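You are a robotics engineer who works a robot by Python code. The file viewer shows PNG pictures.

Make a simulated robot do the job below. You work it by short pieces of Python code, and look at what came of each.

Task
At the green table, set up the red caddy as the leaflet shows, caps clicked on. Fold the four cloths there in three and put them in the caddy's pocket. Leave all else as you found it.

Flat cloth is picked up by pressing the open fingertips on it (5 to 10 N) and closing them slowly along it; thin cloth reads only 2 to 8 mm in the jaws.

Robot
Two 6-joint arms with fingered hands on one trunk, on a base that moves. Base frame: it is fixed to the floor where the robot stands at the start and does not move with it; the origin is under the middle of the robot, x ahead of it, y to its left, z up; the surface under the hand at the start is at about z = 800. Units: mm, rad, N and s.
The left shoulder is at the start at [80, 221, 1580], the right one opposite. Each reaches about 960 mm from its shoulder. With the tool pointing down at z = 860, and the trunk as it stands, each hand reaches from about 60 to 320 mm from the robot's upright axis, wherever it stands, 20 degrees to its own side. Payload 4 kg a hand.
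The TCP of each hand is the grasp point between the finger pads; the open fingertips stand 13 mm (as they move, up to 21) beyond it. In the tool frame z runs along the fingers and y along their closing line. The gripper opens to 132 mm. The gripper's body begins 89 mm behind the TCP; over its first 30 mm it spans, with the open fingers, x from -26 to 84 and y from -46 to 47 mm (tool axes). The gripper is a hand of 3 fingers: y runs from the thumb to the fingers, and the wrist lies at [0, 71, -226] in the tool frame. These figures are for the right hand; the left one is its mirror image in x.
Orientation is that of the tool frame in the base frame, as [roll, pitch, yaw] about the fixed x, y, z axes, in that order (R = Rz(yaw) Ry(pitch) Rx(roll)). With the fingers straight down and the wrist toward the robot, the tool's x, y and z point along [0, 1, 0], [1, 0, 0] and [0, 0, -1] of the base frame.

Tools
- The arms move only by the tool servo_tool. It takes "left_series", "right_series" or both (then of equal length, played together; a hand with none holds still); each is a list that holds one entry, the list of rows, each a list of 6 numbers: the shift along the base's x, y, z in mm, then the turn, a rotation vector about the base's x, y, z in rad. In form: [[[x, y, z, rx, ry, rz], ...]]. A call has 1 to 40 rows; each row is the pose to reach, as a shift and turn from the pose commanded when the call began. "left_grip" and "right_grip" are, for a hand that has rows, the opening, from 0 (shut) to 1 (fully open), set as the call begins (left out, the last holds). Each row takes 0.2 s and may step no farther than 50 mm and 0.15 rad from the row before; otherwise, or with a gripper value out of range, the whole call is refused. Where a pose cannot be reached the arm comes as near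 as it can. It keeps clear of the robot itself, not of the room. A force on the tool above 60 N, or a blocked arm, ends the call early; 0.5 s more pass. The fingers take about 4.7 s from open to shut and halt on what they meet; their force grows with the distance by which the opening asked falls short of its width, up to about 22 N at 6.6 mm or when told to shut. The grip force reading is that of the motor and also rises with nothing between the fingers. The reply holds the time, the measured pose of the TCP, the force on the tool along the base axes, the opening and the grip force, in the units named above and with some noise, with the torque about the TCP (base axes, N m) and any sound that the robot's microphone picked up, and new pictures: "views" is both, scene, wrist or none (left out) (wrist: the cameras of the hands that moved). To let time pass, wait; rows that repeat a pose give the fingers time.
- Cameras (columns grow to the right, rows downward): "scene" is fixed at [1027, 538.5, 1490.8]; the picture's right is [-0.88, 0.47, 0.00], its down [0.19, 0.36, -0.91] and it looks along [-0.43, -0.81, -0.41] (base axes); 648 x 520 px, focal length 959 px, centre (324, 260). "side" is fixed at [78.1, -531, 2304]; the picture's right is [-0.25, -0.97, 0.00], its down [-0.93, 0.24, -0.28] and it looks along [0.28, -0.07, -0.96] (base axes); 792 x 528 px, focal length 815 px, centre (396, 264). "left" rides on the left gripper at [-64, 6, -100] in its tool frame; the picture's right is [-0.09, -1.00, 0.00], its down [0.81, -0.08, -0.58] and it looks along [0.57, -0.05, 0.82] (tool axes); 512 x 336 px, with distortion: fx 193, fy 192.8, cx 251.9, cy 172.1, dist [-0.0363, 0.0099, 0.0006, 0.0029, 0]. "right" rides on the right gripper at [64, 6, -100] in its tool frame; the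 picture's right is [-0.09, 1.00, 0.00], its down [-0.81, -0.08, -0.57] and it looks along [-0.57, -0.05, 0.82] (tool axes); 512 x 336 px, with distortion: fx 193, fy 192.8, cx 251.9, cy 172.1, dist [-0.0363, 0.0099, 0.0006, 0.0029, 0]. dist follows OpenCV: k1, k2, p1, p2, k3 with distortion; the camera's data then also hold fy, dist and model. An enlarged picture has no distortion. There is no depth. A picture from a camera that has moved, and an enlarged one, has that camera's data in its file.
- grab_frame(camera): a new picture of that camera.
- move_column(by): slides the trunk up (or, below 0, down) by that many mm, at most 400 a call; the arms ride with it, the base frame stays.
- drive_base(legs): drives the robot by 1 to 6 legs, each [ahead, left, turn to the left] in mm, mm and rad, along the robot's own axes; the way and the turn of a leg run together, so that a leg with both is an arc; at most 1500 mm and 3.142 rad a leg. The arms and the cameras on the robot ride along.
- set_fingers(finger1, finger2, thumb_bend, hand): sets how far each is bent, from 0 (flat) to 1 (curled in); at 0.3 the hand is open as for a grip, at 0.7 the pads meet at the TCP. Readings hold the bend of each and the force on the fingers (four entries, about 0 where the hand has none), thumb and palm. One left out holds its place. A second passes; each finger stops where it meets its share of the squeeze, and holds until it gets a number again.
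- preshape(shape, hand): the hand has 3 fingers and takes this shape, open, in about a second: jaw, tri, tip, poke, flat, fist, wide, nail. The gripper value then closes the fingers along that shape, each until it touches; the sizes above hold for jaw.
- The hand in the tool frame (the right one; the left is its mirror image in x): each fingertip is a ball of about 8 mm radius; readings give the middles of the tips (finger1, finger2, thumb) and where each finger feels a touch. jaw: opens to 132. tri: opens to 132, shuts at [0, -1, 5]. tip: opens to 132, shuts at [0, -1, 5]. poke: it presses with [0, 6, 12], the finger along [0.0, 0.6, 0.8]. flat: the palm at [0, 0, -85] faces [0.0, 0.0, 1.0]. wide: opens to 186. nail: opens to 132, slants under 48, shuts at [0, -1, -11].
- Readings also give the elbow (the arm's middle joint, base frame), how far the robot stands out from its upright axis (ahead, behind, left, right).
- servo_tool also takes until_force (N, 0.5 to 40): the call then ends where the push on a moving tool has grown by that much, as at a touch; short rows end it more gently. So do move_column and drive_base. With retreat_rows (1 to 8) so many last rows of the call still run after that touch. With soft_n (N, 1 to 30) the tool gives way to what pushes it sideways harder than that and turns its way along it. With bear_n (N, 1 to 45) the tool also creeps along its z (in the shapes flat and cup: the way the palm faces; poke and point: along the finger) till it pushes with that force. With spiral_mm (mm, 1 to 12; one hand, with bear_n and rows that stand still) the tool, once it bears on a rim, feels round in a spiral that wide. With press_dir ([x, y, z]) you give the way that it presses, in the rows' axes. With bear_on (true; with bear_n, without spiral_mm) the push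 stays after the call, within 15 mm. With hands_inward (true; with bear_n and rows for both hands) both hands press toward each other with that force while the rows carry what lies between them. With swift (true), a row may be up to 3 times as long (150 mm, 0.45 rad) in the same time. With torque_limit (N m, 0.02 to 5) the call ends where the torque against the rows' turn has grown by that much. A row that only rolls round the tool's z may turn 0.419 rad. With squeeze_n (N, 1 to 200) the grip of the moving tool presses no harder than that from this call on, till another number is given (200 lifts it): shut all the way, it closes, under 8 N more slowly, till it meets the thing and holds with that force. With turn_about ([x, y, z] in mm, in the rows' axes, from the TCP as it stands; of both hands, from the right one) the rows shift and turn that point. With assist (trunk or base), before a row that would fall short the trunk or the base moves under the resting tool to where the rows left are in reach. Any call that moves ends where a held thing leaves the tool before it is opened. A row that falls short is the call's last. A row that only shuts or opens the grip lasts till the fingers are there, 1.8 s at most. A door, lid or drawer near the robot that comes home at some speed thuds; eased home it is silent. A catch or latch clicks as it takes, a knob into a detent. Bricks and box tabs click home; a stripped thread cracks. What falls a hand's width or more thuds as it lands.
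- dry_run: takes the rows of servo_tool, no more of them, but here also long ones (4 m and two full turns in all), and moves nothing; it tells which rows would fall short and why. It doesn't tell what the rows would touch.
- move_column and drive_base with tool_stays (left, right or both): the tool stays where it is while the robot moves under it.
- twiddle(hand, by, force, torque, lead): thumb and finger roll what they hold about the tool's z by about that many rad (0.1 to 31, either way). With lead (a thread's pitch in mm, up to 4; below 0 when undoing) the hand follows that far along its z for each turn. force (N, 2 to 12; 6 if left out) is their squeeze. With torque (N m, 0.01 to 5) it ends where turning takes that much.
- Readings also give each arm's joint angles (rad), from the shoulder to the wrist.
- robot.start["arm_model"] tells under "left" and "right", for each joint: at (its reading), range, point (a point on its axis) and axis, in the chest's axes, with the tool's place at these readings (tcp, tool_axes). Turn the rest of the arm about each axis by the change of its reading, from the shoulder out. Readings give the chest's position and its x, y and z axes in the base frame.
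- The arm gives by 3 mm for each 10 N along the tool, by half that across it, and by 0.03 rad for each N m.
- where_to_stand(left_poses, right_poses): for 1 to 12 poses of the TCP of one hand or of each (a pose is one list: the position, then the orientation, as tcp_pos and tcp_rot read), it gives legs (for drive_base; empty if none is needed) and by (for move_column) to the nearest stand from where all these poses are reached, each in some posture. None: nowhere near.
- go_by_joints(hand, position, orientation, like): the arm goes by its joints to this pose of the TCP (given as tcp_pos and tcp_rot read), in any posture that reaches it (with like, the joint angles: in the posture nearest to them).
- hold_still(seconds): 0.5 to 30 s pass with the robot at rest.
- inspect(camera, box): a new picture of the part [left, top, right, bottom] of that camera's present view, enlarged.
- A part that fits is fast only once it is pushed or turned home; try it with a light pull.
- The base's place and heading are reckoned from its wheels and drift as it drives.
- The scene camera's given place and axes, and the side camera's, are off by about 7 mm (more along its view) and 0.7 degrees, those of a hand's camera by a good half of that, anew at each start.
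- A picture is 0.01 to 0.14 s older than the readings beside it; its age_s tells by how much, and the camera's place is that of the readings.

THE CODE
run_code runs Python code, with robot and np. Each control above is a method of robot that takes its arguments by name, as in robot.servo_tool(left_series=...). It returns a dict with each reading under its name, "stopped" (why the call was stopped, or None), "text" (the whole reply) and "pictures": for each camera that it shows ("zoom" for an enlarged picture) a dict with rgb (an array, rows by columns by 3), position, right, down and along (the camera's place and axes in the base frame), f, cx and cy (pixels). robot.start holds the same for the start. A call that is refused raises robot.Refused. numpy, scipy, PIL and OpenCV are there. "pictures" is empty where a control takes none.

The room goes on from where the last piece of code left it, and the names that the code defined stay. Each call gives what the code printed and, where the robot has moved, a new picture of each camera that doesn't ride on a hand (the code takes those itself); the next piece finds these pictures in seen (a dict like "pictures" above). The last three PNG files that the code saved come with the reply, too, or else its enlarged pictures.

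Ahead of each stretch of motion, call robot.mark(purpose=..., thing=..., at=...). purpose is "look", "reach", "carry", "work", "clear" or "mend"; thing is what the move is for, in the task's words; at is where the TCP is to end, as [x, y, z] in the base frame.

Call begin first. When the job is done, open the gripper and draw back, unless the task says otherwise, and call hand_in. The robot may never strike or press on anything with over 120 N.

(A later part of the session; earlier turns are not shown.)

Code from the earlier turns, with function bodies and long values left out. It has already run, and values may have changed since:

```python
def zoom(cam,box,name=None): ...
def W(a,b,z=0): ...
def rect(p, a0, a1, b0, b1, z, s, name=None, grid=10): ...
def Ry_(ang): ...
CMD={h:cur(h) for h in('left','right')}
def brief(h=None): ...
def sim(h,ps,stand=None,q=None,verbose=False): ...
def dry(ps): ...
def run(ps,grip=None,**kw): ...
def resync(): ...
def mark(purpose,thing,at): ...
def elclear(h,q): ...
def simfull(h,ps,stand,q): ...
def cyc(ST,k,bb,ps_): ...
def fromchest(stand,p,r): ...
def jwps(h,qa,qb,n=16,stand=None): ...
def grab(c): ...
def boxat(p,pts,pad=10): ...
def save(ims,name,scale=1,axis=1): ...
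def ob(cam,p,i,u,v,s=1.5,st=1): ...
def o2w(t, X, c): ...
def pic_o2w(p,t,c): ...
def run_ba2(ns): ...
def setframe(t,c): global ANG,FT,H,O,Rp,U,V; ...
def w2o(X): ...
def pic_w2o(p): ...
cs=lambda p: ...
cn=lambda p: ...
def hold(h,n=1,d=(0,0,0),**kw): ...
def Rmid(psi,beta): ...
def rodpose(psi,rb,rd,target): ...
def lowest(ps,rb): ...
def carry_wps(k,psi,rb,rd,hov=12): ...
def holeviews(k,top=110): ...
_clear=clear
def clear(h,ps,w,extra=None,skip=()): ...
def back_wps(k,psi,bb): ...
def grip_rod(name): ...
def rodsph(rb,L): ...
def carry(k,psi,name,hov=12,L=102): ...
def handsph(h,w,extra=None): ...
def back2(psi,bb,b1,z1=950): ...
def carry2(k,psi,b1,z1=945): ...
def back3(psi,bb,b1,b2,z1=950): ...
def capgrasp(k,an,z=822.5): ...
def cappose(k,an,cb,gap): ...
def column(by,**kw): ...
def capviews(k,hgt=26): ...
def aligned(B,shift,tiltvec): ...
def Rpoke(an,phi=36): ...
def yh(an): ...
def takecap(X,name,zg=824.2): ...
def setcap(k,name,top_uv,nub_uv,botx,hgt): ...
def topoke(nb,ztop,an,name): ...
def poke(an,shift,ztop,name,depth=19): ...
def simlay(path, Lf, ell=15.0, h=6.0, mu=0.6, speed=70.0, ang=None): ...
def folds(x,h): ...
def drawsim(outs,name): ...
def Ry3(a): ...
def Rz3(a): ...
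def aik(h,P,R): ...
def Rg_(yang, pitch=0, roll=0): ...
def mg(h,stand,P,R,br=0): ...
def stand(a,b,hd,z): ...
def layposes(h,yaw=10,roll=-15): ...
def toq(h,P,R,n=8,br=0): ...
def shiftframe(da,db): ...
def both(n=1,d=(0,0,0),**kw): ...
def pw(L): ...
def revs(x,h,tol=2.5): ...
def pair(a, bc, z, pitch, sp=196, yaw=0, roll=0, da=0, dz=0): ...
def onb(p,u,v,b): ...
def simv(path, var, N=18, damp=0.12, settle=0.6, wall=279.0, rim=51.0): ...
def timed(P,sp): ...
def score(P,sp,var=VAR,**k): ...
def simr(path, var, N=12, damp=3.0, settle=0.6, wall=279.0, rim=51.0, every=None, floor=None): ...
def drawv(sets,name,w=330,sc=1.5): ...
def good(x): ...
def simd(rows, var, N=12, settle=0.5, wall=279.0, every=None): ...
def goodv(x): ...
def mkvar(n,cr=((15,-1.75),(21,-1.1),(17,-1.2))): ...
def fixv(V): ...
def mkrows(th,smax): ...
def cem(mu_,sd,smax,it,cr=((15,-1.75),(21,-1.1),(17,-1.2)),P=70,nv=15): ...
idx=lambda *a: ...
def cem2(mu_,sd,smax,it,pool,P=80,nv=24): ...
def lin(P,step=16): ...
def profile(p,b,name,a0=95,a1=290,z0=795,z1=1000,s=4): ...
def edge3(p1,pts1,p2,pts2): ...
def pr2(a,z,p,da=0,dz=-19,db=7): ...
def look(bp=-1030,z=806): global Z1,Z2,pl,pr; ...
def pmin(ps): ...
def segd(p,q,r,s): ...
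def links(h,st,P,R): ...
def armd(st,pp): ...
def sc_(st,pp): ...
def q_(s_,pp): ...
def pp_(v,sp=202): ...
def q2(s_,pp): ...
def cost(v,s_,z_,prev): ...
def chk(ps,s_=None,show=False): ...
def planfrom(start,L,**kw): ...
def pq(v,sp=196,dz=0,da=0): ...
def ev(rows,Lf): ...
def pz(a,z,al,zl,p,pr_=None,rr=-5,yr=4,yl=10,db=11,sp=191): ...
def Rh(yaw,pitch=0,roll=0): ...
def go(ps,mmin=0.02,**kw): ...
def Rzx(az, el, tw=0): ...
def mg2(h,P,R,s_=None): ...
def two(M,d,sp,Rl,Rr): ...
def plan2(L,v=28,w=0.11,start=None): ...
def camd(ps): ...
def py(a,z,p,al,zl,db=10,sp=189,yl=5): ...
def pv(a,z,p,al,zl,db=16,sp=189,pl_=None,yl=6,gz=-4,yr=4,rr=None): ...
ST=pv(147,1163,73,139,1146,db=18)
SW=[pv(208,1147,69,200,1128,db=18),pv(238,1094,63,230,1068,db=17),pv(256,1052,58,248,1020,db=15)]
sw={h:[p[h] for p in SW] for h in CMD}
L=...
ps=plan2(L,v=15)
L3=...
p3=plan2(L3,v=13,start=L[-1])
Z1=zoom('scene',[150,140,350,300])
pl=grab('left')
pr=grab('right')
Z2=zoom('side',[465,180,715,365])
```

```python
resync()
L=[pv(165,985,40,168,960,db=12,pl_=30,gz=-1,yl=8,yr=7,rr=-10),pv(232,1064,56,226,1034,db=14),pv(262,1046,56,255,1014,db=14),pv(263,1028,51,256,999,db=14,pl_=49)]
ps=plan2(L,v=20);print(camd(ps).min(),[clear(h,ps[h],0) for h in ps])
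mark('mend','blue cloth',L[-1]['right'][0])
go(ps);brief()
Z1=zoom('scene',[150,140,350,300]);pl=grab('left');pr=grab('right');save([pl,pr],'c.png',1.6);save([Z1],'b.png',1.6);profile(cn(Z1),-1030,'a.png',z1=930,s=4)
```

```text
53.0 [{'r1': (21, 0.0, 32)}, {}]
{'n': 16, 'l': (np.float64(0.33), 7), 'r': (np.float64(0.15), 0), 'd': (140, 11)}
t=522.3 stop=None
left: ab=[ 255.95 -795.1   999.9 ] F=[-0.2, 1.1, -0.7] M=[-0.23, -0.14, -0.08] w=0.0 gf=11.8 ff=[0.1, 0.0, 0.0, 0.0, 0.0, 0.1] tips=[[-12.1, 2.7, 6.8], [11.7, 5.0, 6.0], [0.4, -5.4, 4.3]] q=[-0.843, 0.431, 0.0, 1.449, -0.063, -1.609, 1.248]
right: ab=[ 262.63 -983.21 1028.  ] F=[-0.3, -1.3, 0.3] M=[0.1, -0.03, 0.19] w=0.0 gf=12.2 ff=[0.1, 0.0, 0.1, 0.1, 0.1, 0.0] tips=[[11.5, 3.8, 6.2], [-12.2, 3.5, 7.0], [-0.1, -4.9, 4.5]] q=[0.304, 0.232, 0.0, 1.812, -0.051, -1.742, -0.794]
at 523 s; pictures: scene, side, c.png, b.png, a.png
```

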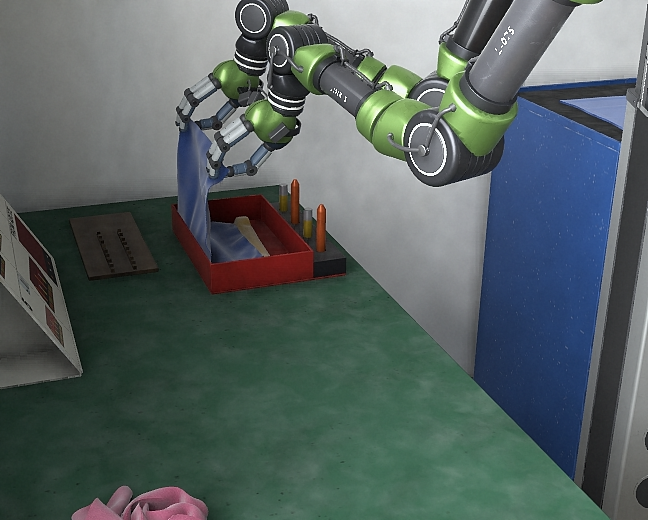

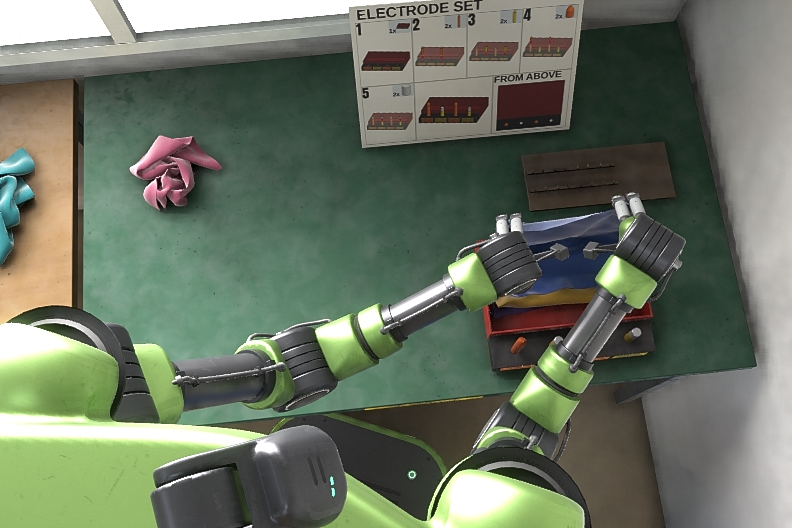

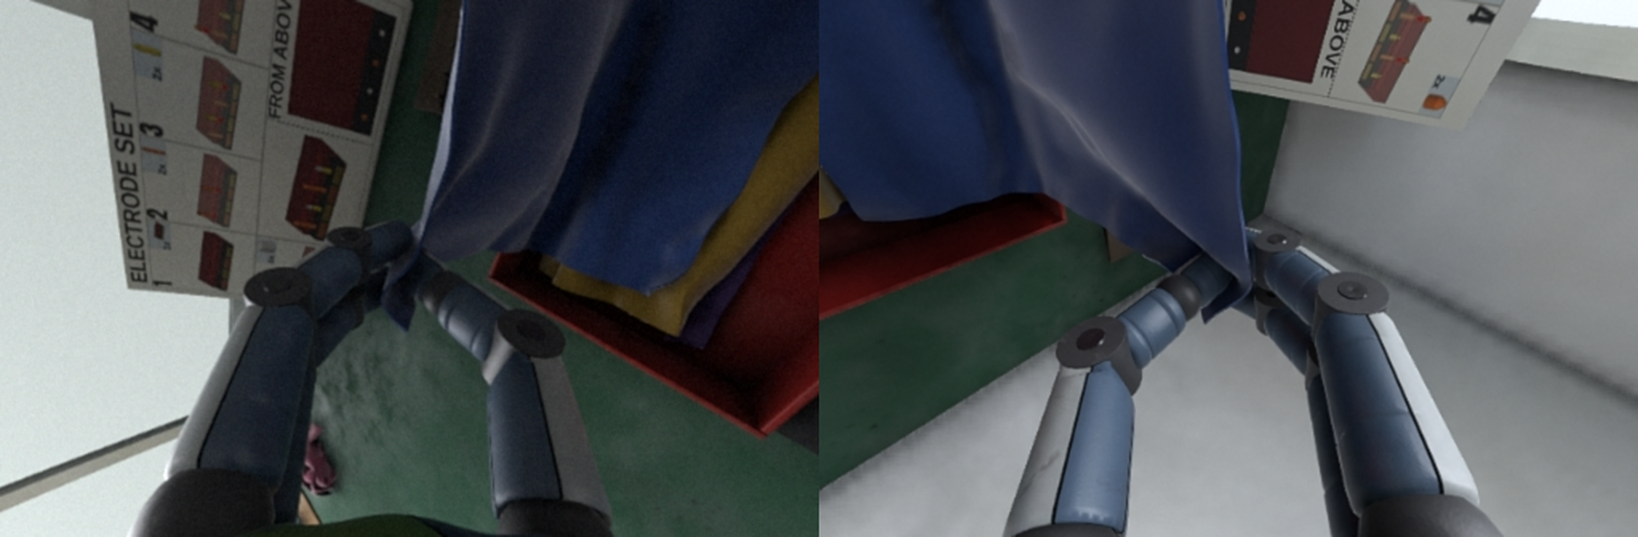

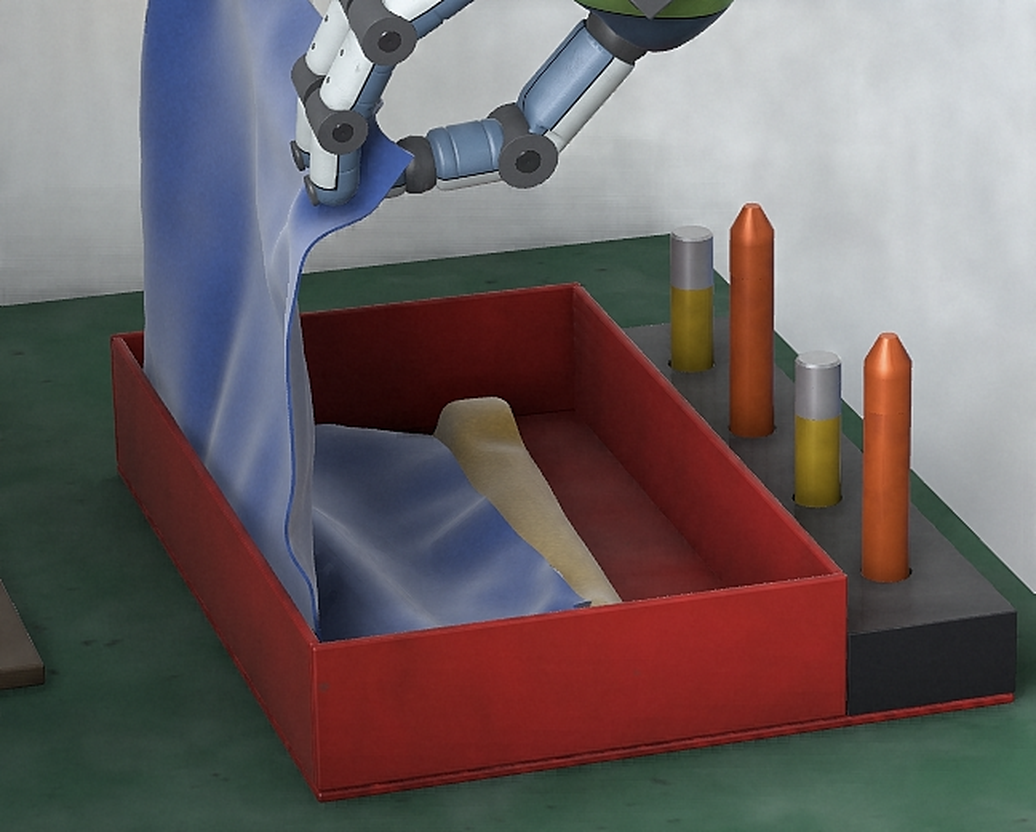

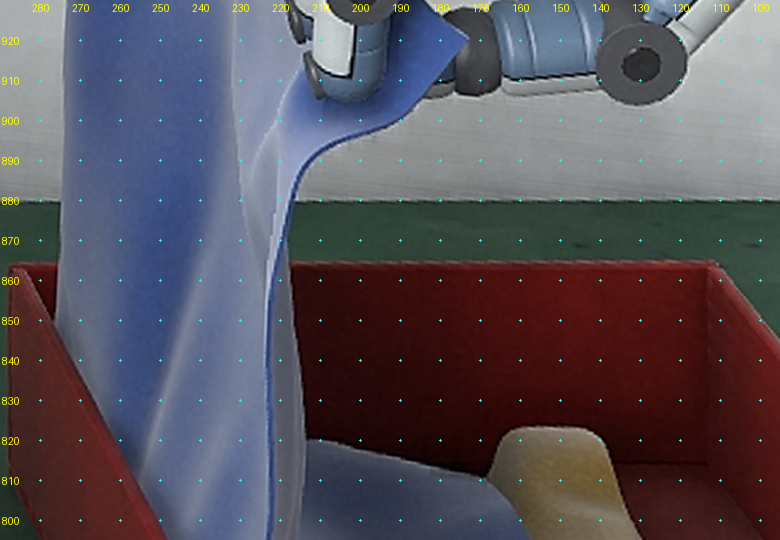

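```python
L=[pv(243,1004,45,237,978,db=13,pl_=41,gz=-3),pv(200,967,35,199,943,db=12,pl_=26,gz=-1,yl=8,yr=7,rr=-10),pv(152,926,25,160,905,db=11,pl_=9,gz=0,yl=9,yr=10,rr=-10)]
ps=plan2(L,v=15);print(camd(ps).min(),[clear(h,ps[h],0) for h in ps])
mark('work','blue cloth',L[-1]['right'][0])
go(ps);brief()
Z1=zoom('scene',[150,140,350,300]);pl=grab('left');pr=grab('right');Z2=zoom('side',[465,180,715,365]);rect(cs(Z2),120,300,-1070,-740,840,4,'a.png',grid=10);save([pl,pr],'c.png',1.6);save([Z1],'b.png',1.6)
```

```text
53.0 [{'r1': (24, 13.75, 32)}, {}]
{'n': 14, 'l': (np.float64(0.36), 6), 'r': (np.float64(0.15), 13), 'd': (152, 0)}
t=526.0 stop=None
left: ab=[ 160.3  -797.51  905.3 ] F=[1.1, 0.9, -0.6] M=[-0.17, 0.15, -0.03] w=0.0 gf=12.5 ff=[0.0, 0.1, 0.0, 0.1, 0.1, 0.0] tips=[[-12.4, 3.3, 7.7], [11.7, 5.0, 6.0], [0.4, -5.4, 4.3]] q=[-0.744, 0.483, 0.0, 1.182, 0.592, -1.639, 1.3]
right: ab=[ 151.23 -987.1   925.7 ] F=[0.1, -0.8, 0.2] M=[0.1, 0.01, 0.05] w=0.0 gf=11.6 ff=[0.0, 0.1, 0.0, 0.0, 0.0, 0.0] tips=[[11.5, 3.8, 6.2], [-12.2, 3.5, 7.0], [-0.1, -4.9, 4.5]] q=[0.311, 0.148, 0.0, 1.723, -0.398, -1.854, -0.958]
at 529 s; pictures: scene, side, a.png, c.png, b.png
```

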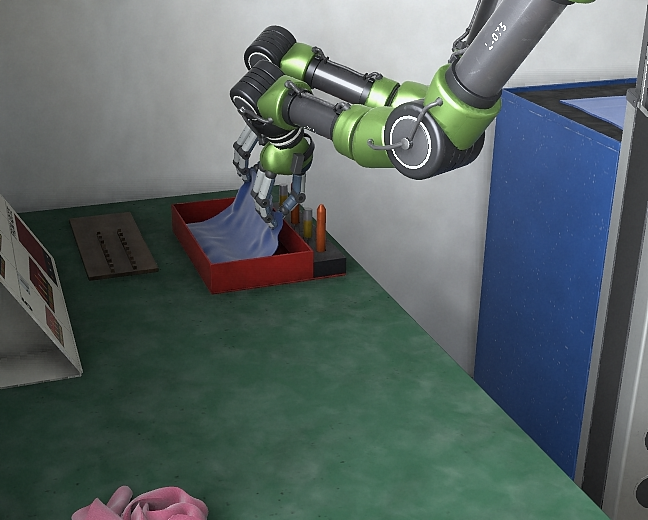

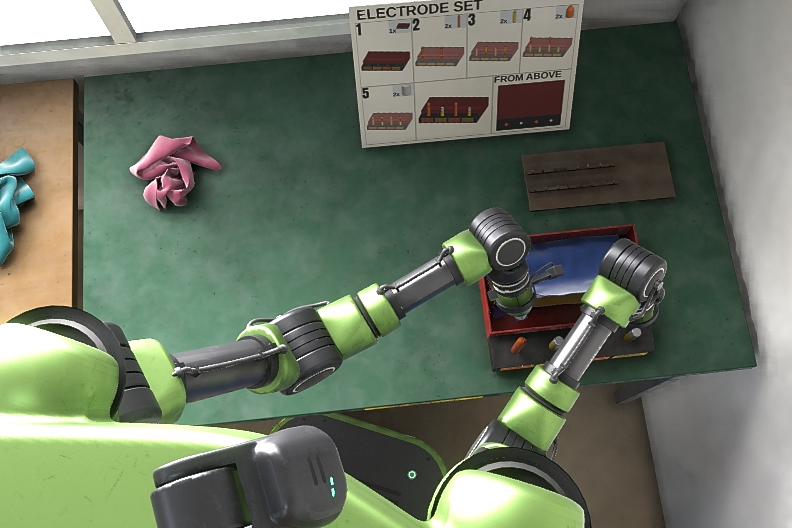

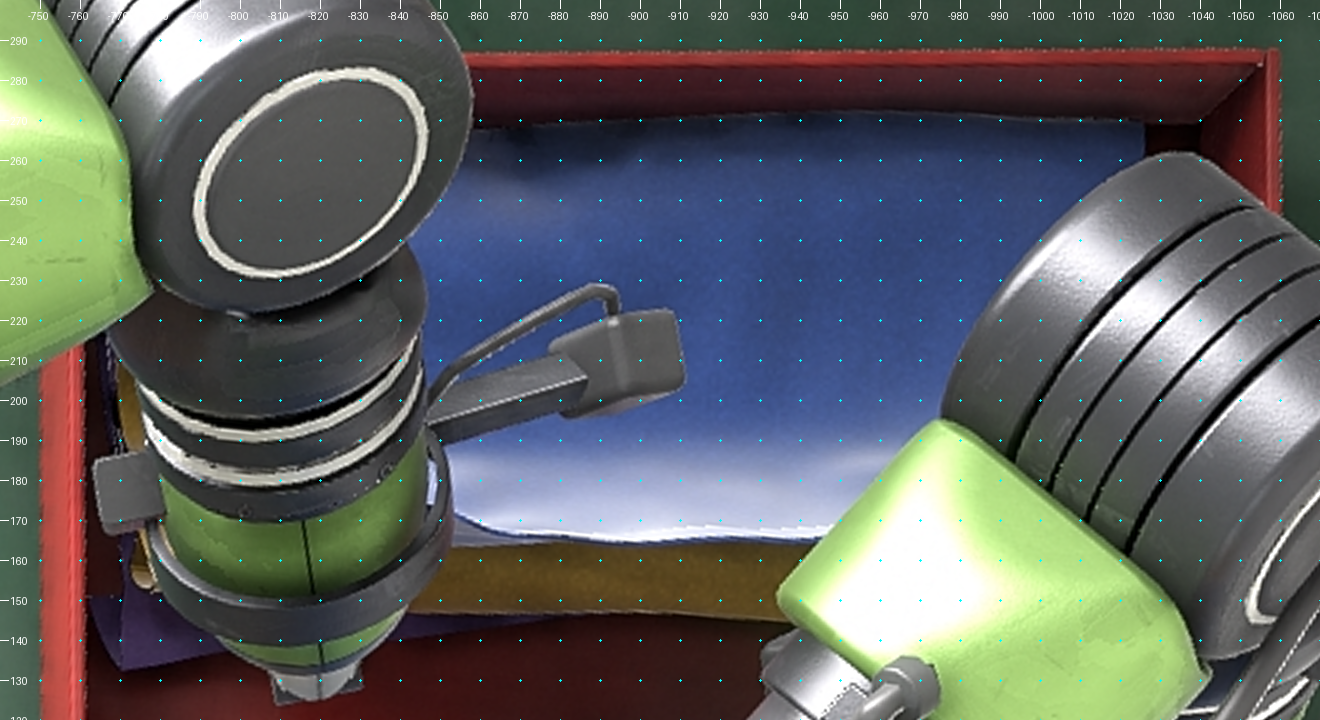

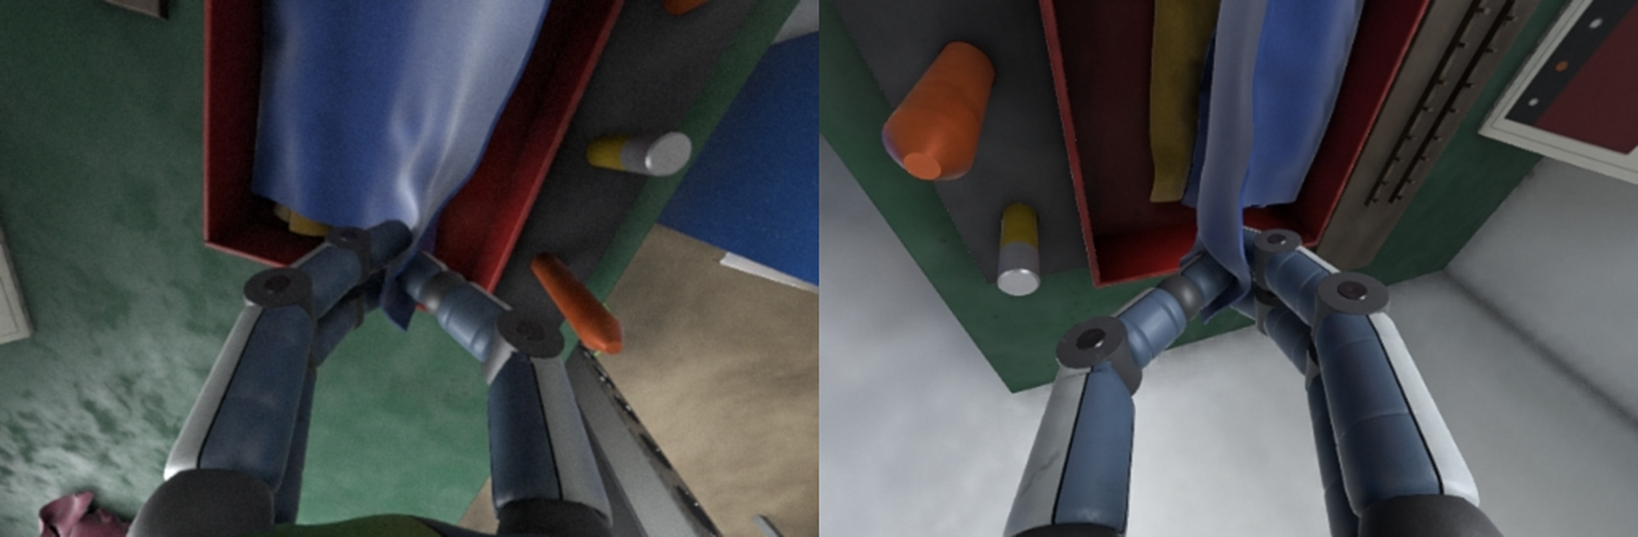

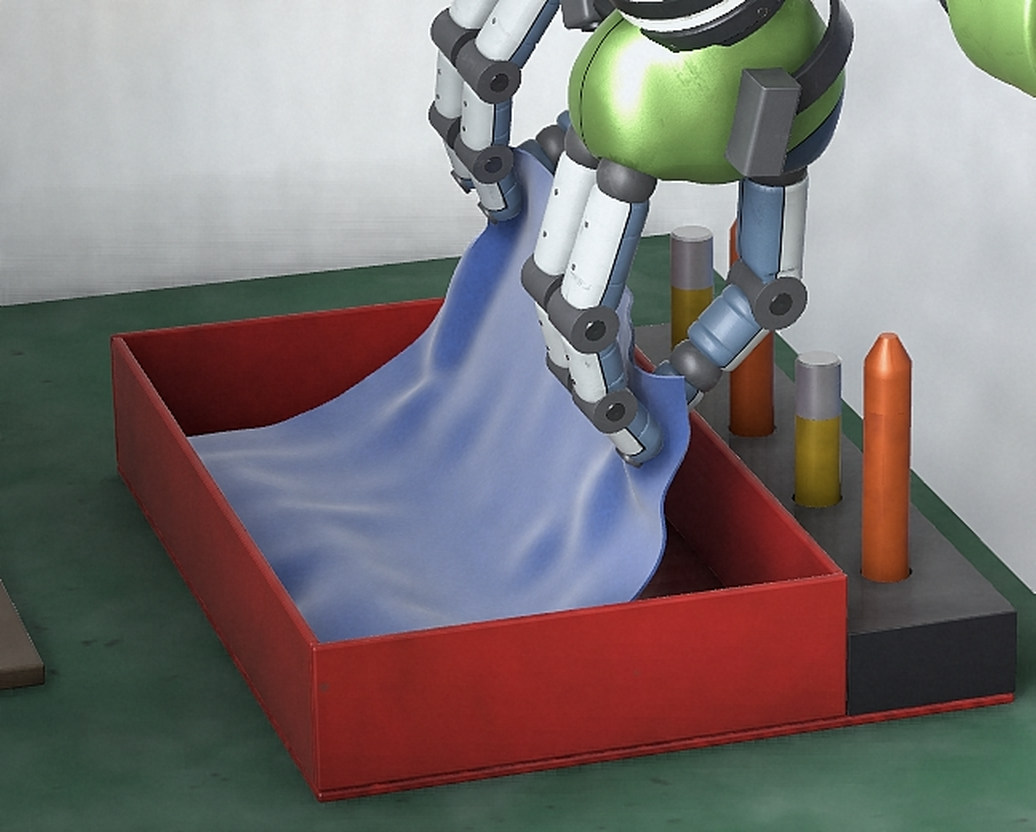

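```python
def pw3(a,z,p,al,zl,pl_,db=11): return pv(a,z,p,al,zl,db=db,pl_=pl_,gz=0,yl=9,yr=10,rr=-10)
L=[pw3(137,940,27,146,918,10)]
ps=plan2(L,v=8);print([clear(h,ps[h],0) for h in ps])
L3=[pw3(150,926,25,157,905,8),pw3(178,902,20,183,884,6),pw3(212,879,15,206,870,5),pw3(243,866,11,224,864,4)]
p3=plan2(L3,v=13,start=L[-1]);print([_clear(h,p3[h],0) for h in ps])
go({h:ps[h]+p3[h] for h in ps});brief()
Z1=zoom('scene',[150,160,330,300]);pl=grab('left');pr=grab('right');Z2=zoom('side',[465,180,715,365]);rect(cs(Z2),120,300,-1070,-740,845,4,'a.png',grid=10);save([pl,pr],'c.png',1.6);save([Z1],'b.png',1.6)
```

```text
[{'r1': (23, 0.75, 32)}, {}]
[{'wF': (23, 12, 15), 'wL': (16, 10, 27), 'r1': (22, 0, 32)}, {'wF': (14, 12, 15)}]
{'n': 17, 'l': (np.float64(0.25), 16), 'r': (np.float64(0.15), 3), 'd': (164, 16)}
t=535.3 stop=None
left: ab=[ 224.24 -798.    864.6 ] F=[-0.2, 0.4, -1.2] M=[-0.11, -0.05, -0.02] w=0.0 gf=11.8 ff=[0.1, 0.0, 0.1, 0.0, 0.1, 0.0] tips=[[-12.4, 3.3, 7.7], [11.7, 5.0, 6.0], [-0.6, -4.7, 4.5]] q=[-0.616, 0.665, 0.0, 0.745, 0.653, -1.553, 1.058]
right: ab=[ 242.2  -986.58  866.1 ] F=[-0.1, 0.0, 0.1] M=[-0.02, -0.02, 0.02] w=0.0 gf=11.7 ff=[0.0, 0.0, 0.0, 0.0, 0.0, 0.0] tips=[[11.5, 3.8, 6.2], [-12.2, 3.5, 7.0], [-0.1, -4.9, 4.5]] q=[0.134, 0.489, 0.0, 1.061, -0.501, -1.827, -0.721]
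at 536 s; pictures: scene, side, a.png, c.png, b.png
```

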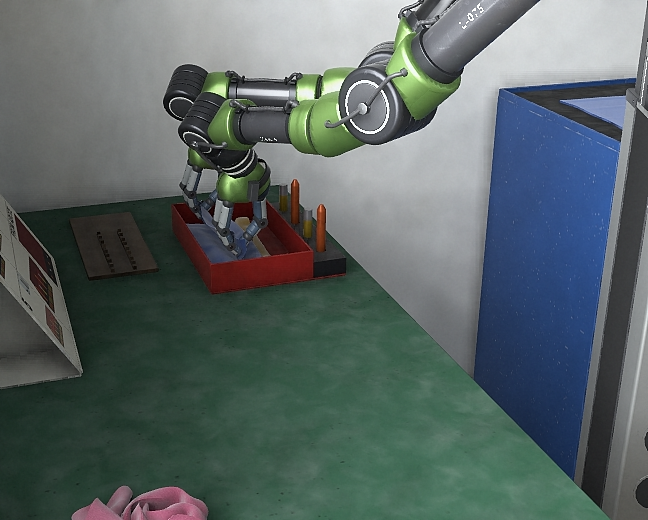

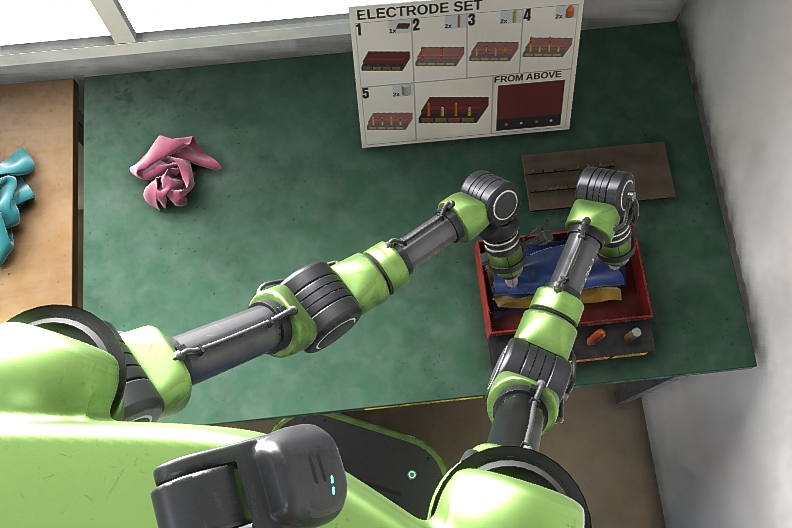

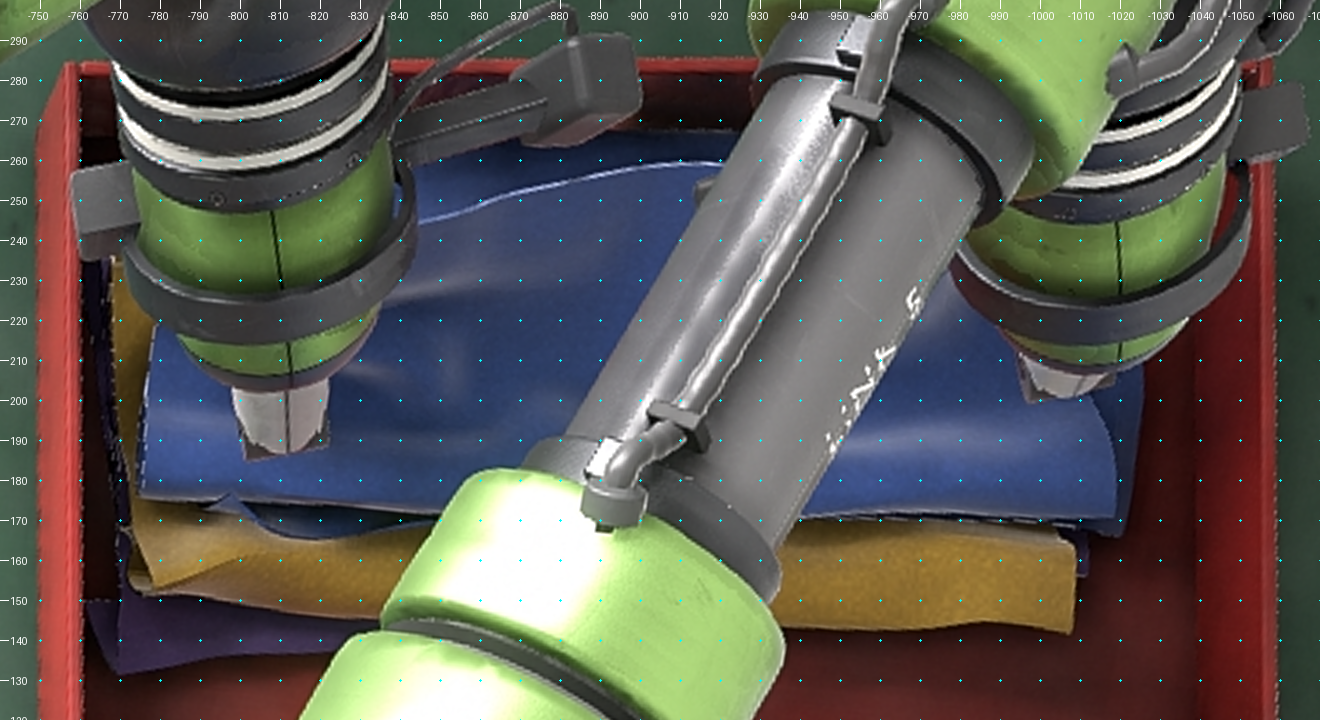

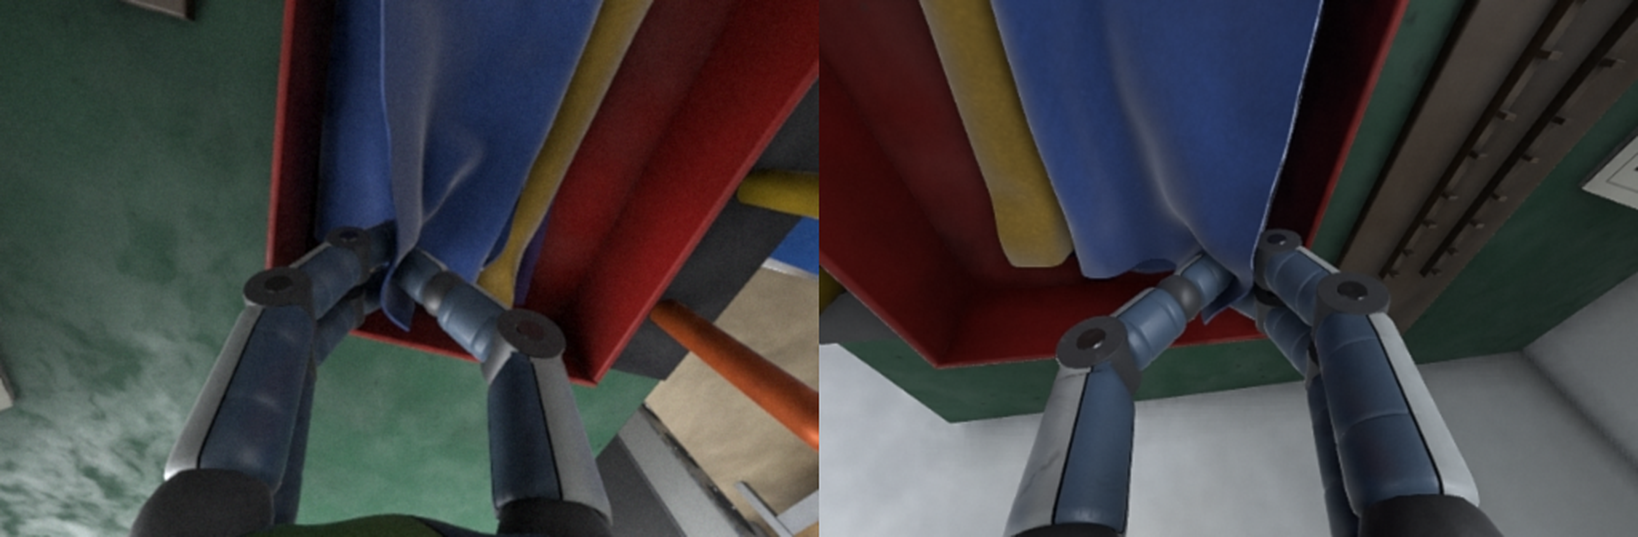

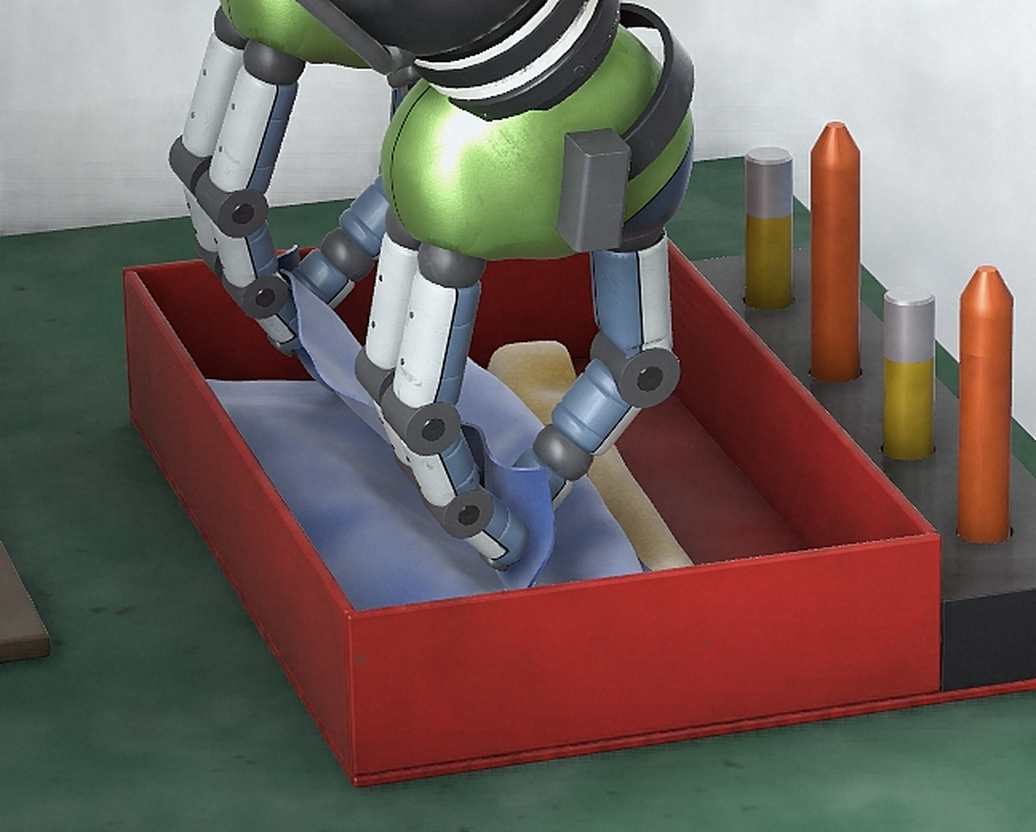

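```python
L=[pw3(246,871,12,231,865,5),pw3(256,880,14,247,871,8),pw3(258,905,22,254,897,17),pv(245,965,42,245,960,db=11,sp=200,gz=-2)]
ps=plan2(L[:2],v=5);p3=plan2(L[2:],v=22,start=L[1]);ps={h:ps[h]+p3[h] for h in ps};print([clear(h,ps[h],18) for h in ps])
mark('clear','blue cloth',L[-1]['right'][0])
go(ps,grip={'left':0.14,'right':0.14});brief()
look(-1028,840)
```

```text
[{'wF': (10, 6.25, 27), 'wL': (15, 0.0, 27)}, {'wF': (10, 0.0, 17)}]
{'n': 15, 'l': (np.float64(0.25), 1), 'r': (np.float64(0.19), 1), 'd': (157, 14)}
t=539.1 stop=None
left: ab=[ 244.23 -792.36  960.7 ] F=[-0.4, 1.1, -1.4] M=[-0.23, -0.22, -0.07] w=16.8 gf=0.1 ff=[0.1, 0.0, 0.1, 0.1, 0.1, 0.0] tips=[[-12.4, 17.1, 5.0], [12.1, 17.0, 5.6], [0.3, -18.4, 5.0]] q=[-0.82, 0.431, 0.0, 1.372, 0.051, -1.578, 1.272]
right: ab=[ 244.59 -991.9   964.9 ] F=[-0.1, -1.0, -0.5] M=[0.08, -0.07, 0.11] w=20.0 gf=0.1 ff=[0.0, 0.0, 0.1, 0.0, 0.0, 0.0] tips=[[12.0, 17.6, 5.6], [-12.1, 16.9, 5.0], [0.3, -19.2, 4.1]] q=[0.295, 0.239, 0.0, 1.667, -0.152, -1.73, -0.796]
at 539 s; pictures: scene, side, b.png, a.png, c.png
```

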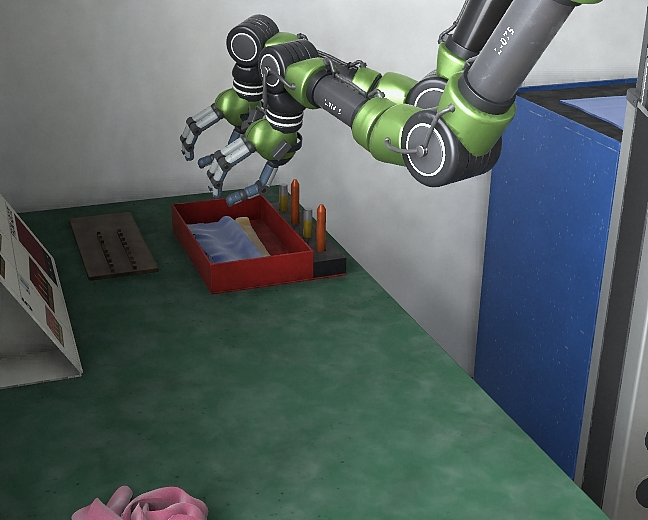

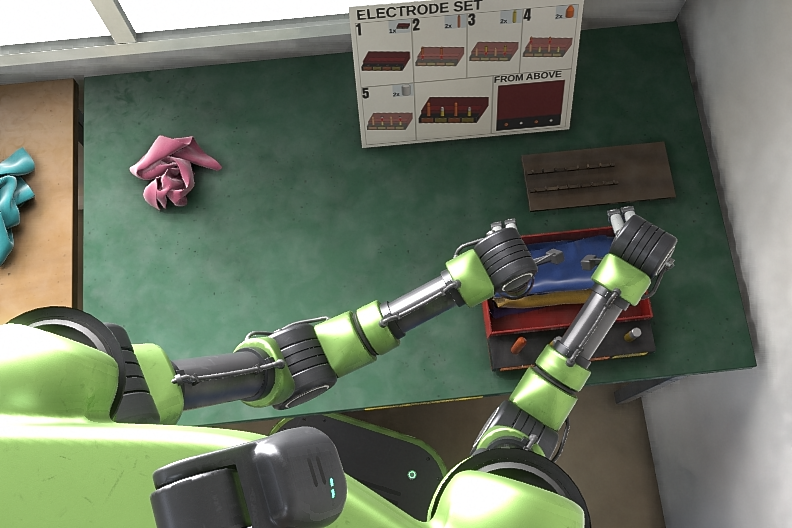

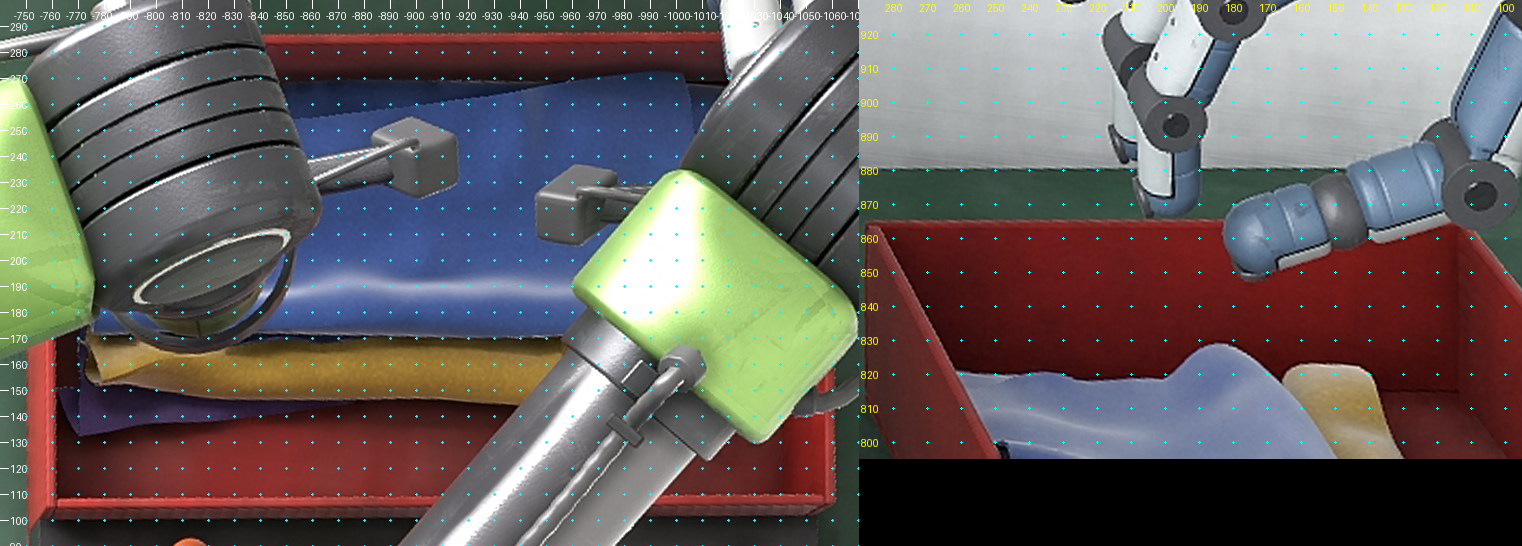

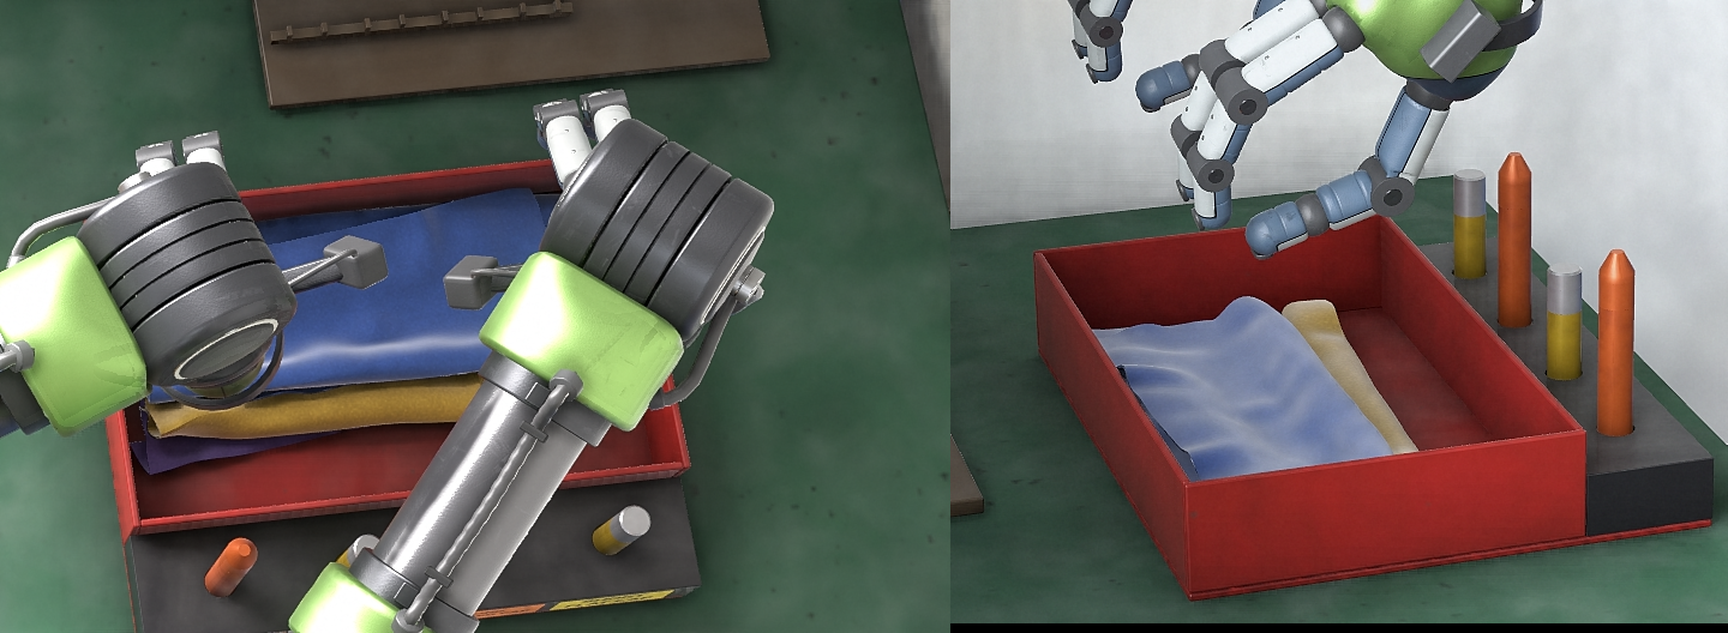

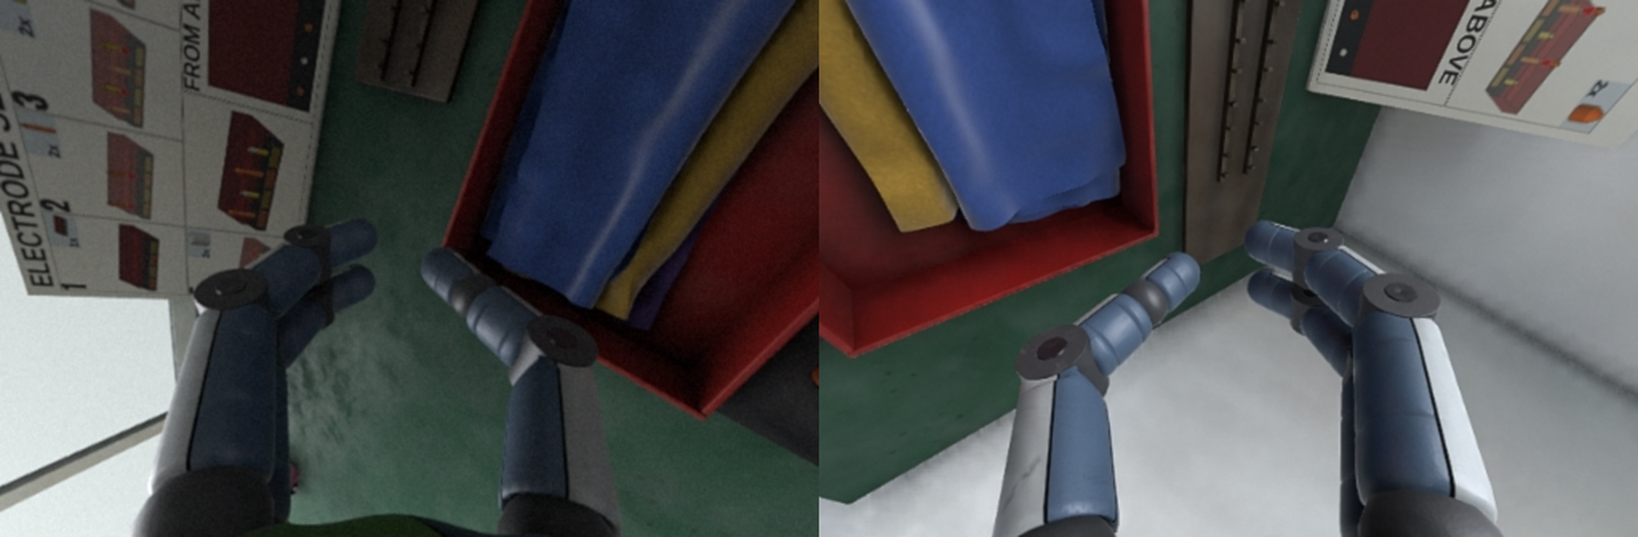

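```python
Ps=zoom('side',[122,128,228,216]);save([Ps],'a.png',2)
for nm,uv in (('corner',(415,620)),('e',(385,397)),('tip',(838,328)),('peak',(636,112))):
    pass
rect(cs(Ps),400,620,-290,-80,830,4.5,'b.png',20)
for tw in (0,-45,-90):
    for el in (-60,-45,-30): print(tw,el,[round(float(mg2('left',W(a_,b_,z_),Rzx(15,el,tw))),2) for a_,b_,z_ in ((430,-150,840),(400,-170,900),(390,-220,940),(410,-330,960))])
```

```text
0 -60 [0.2, 0.01, -0.11, -0.13]
0 -45 [0.5, 0.32, 0.2, 0.13]
0 -30 [0.32, 0.09, 0.09, 0.29]
-45 -60 [0.36, 0.21, 0.16, 0.24]
-45 -45 [0.49, 0.3, 0.19, 0.34]
-45 -30 [0.3, 0.07, -0.06, 0.21]
-90 -60 [0.55, 0.37, 0.26, 0.35]
-90 -45 [0.36, 0.15, -0.03, 0.17]
-90 -30 [0.27, 0.03, -0.19, 0.17]
at 539 s; pictures: a.png, b.png
```

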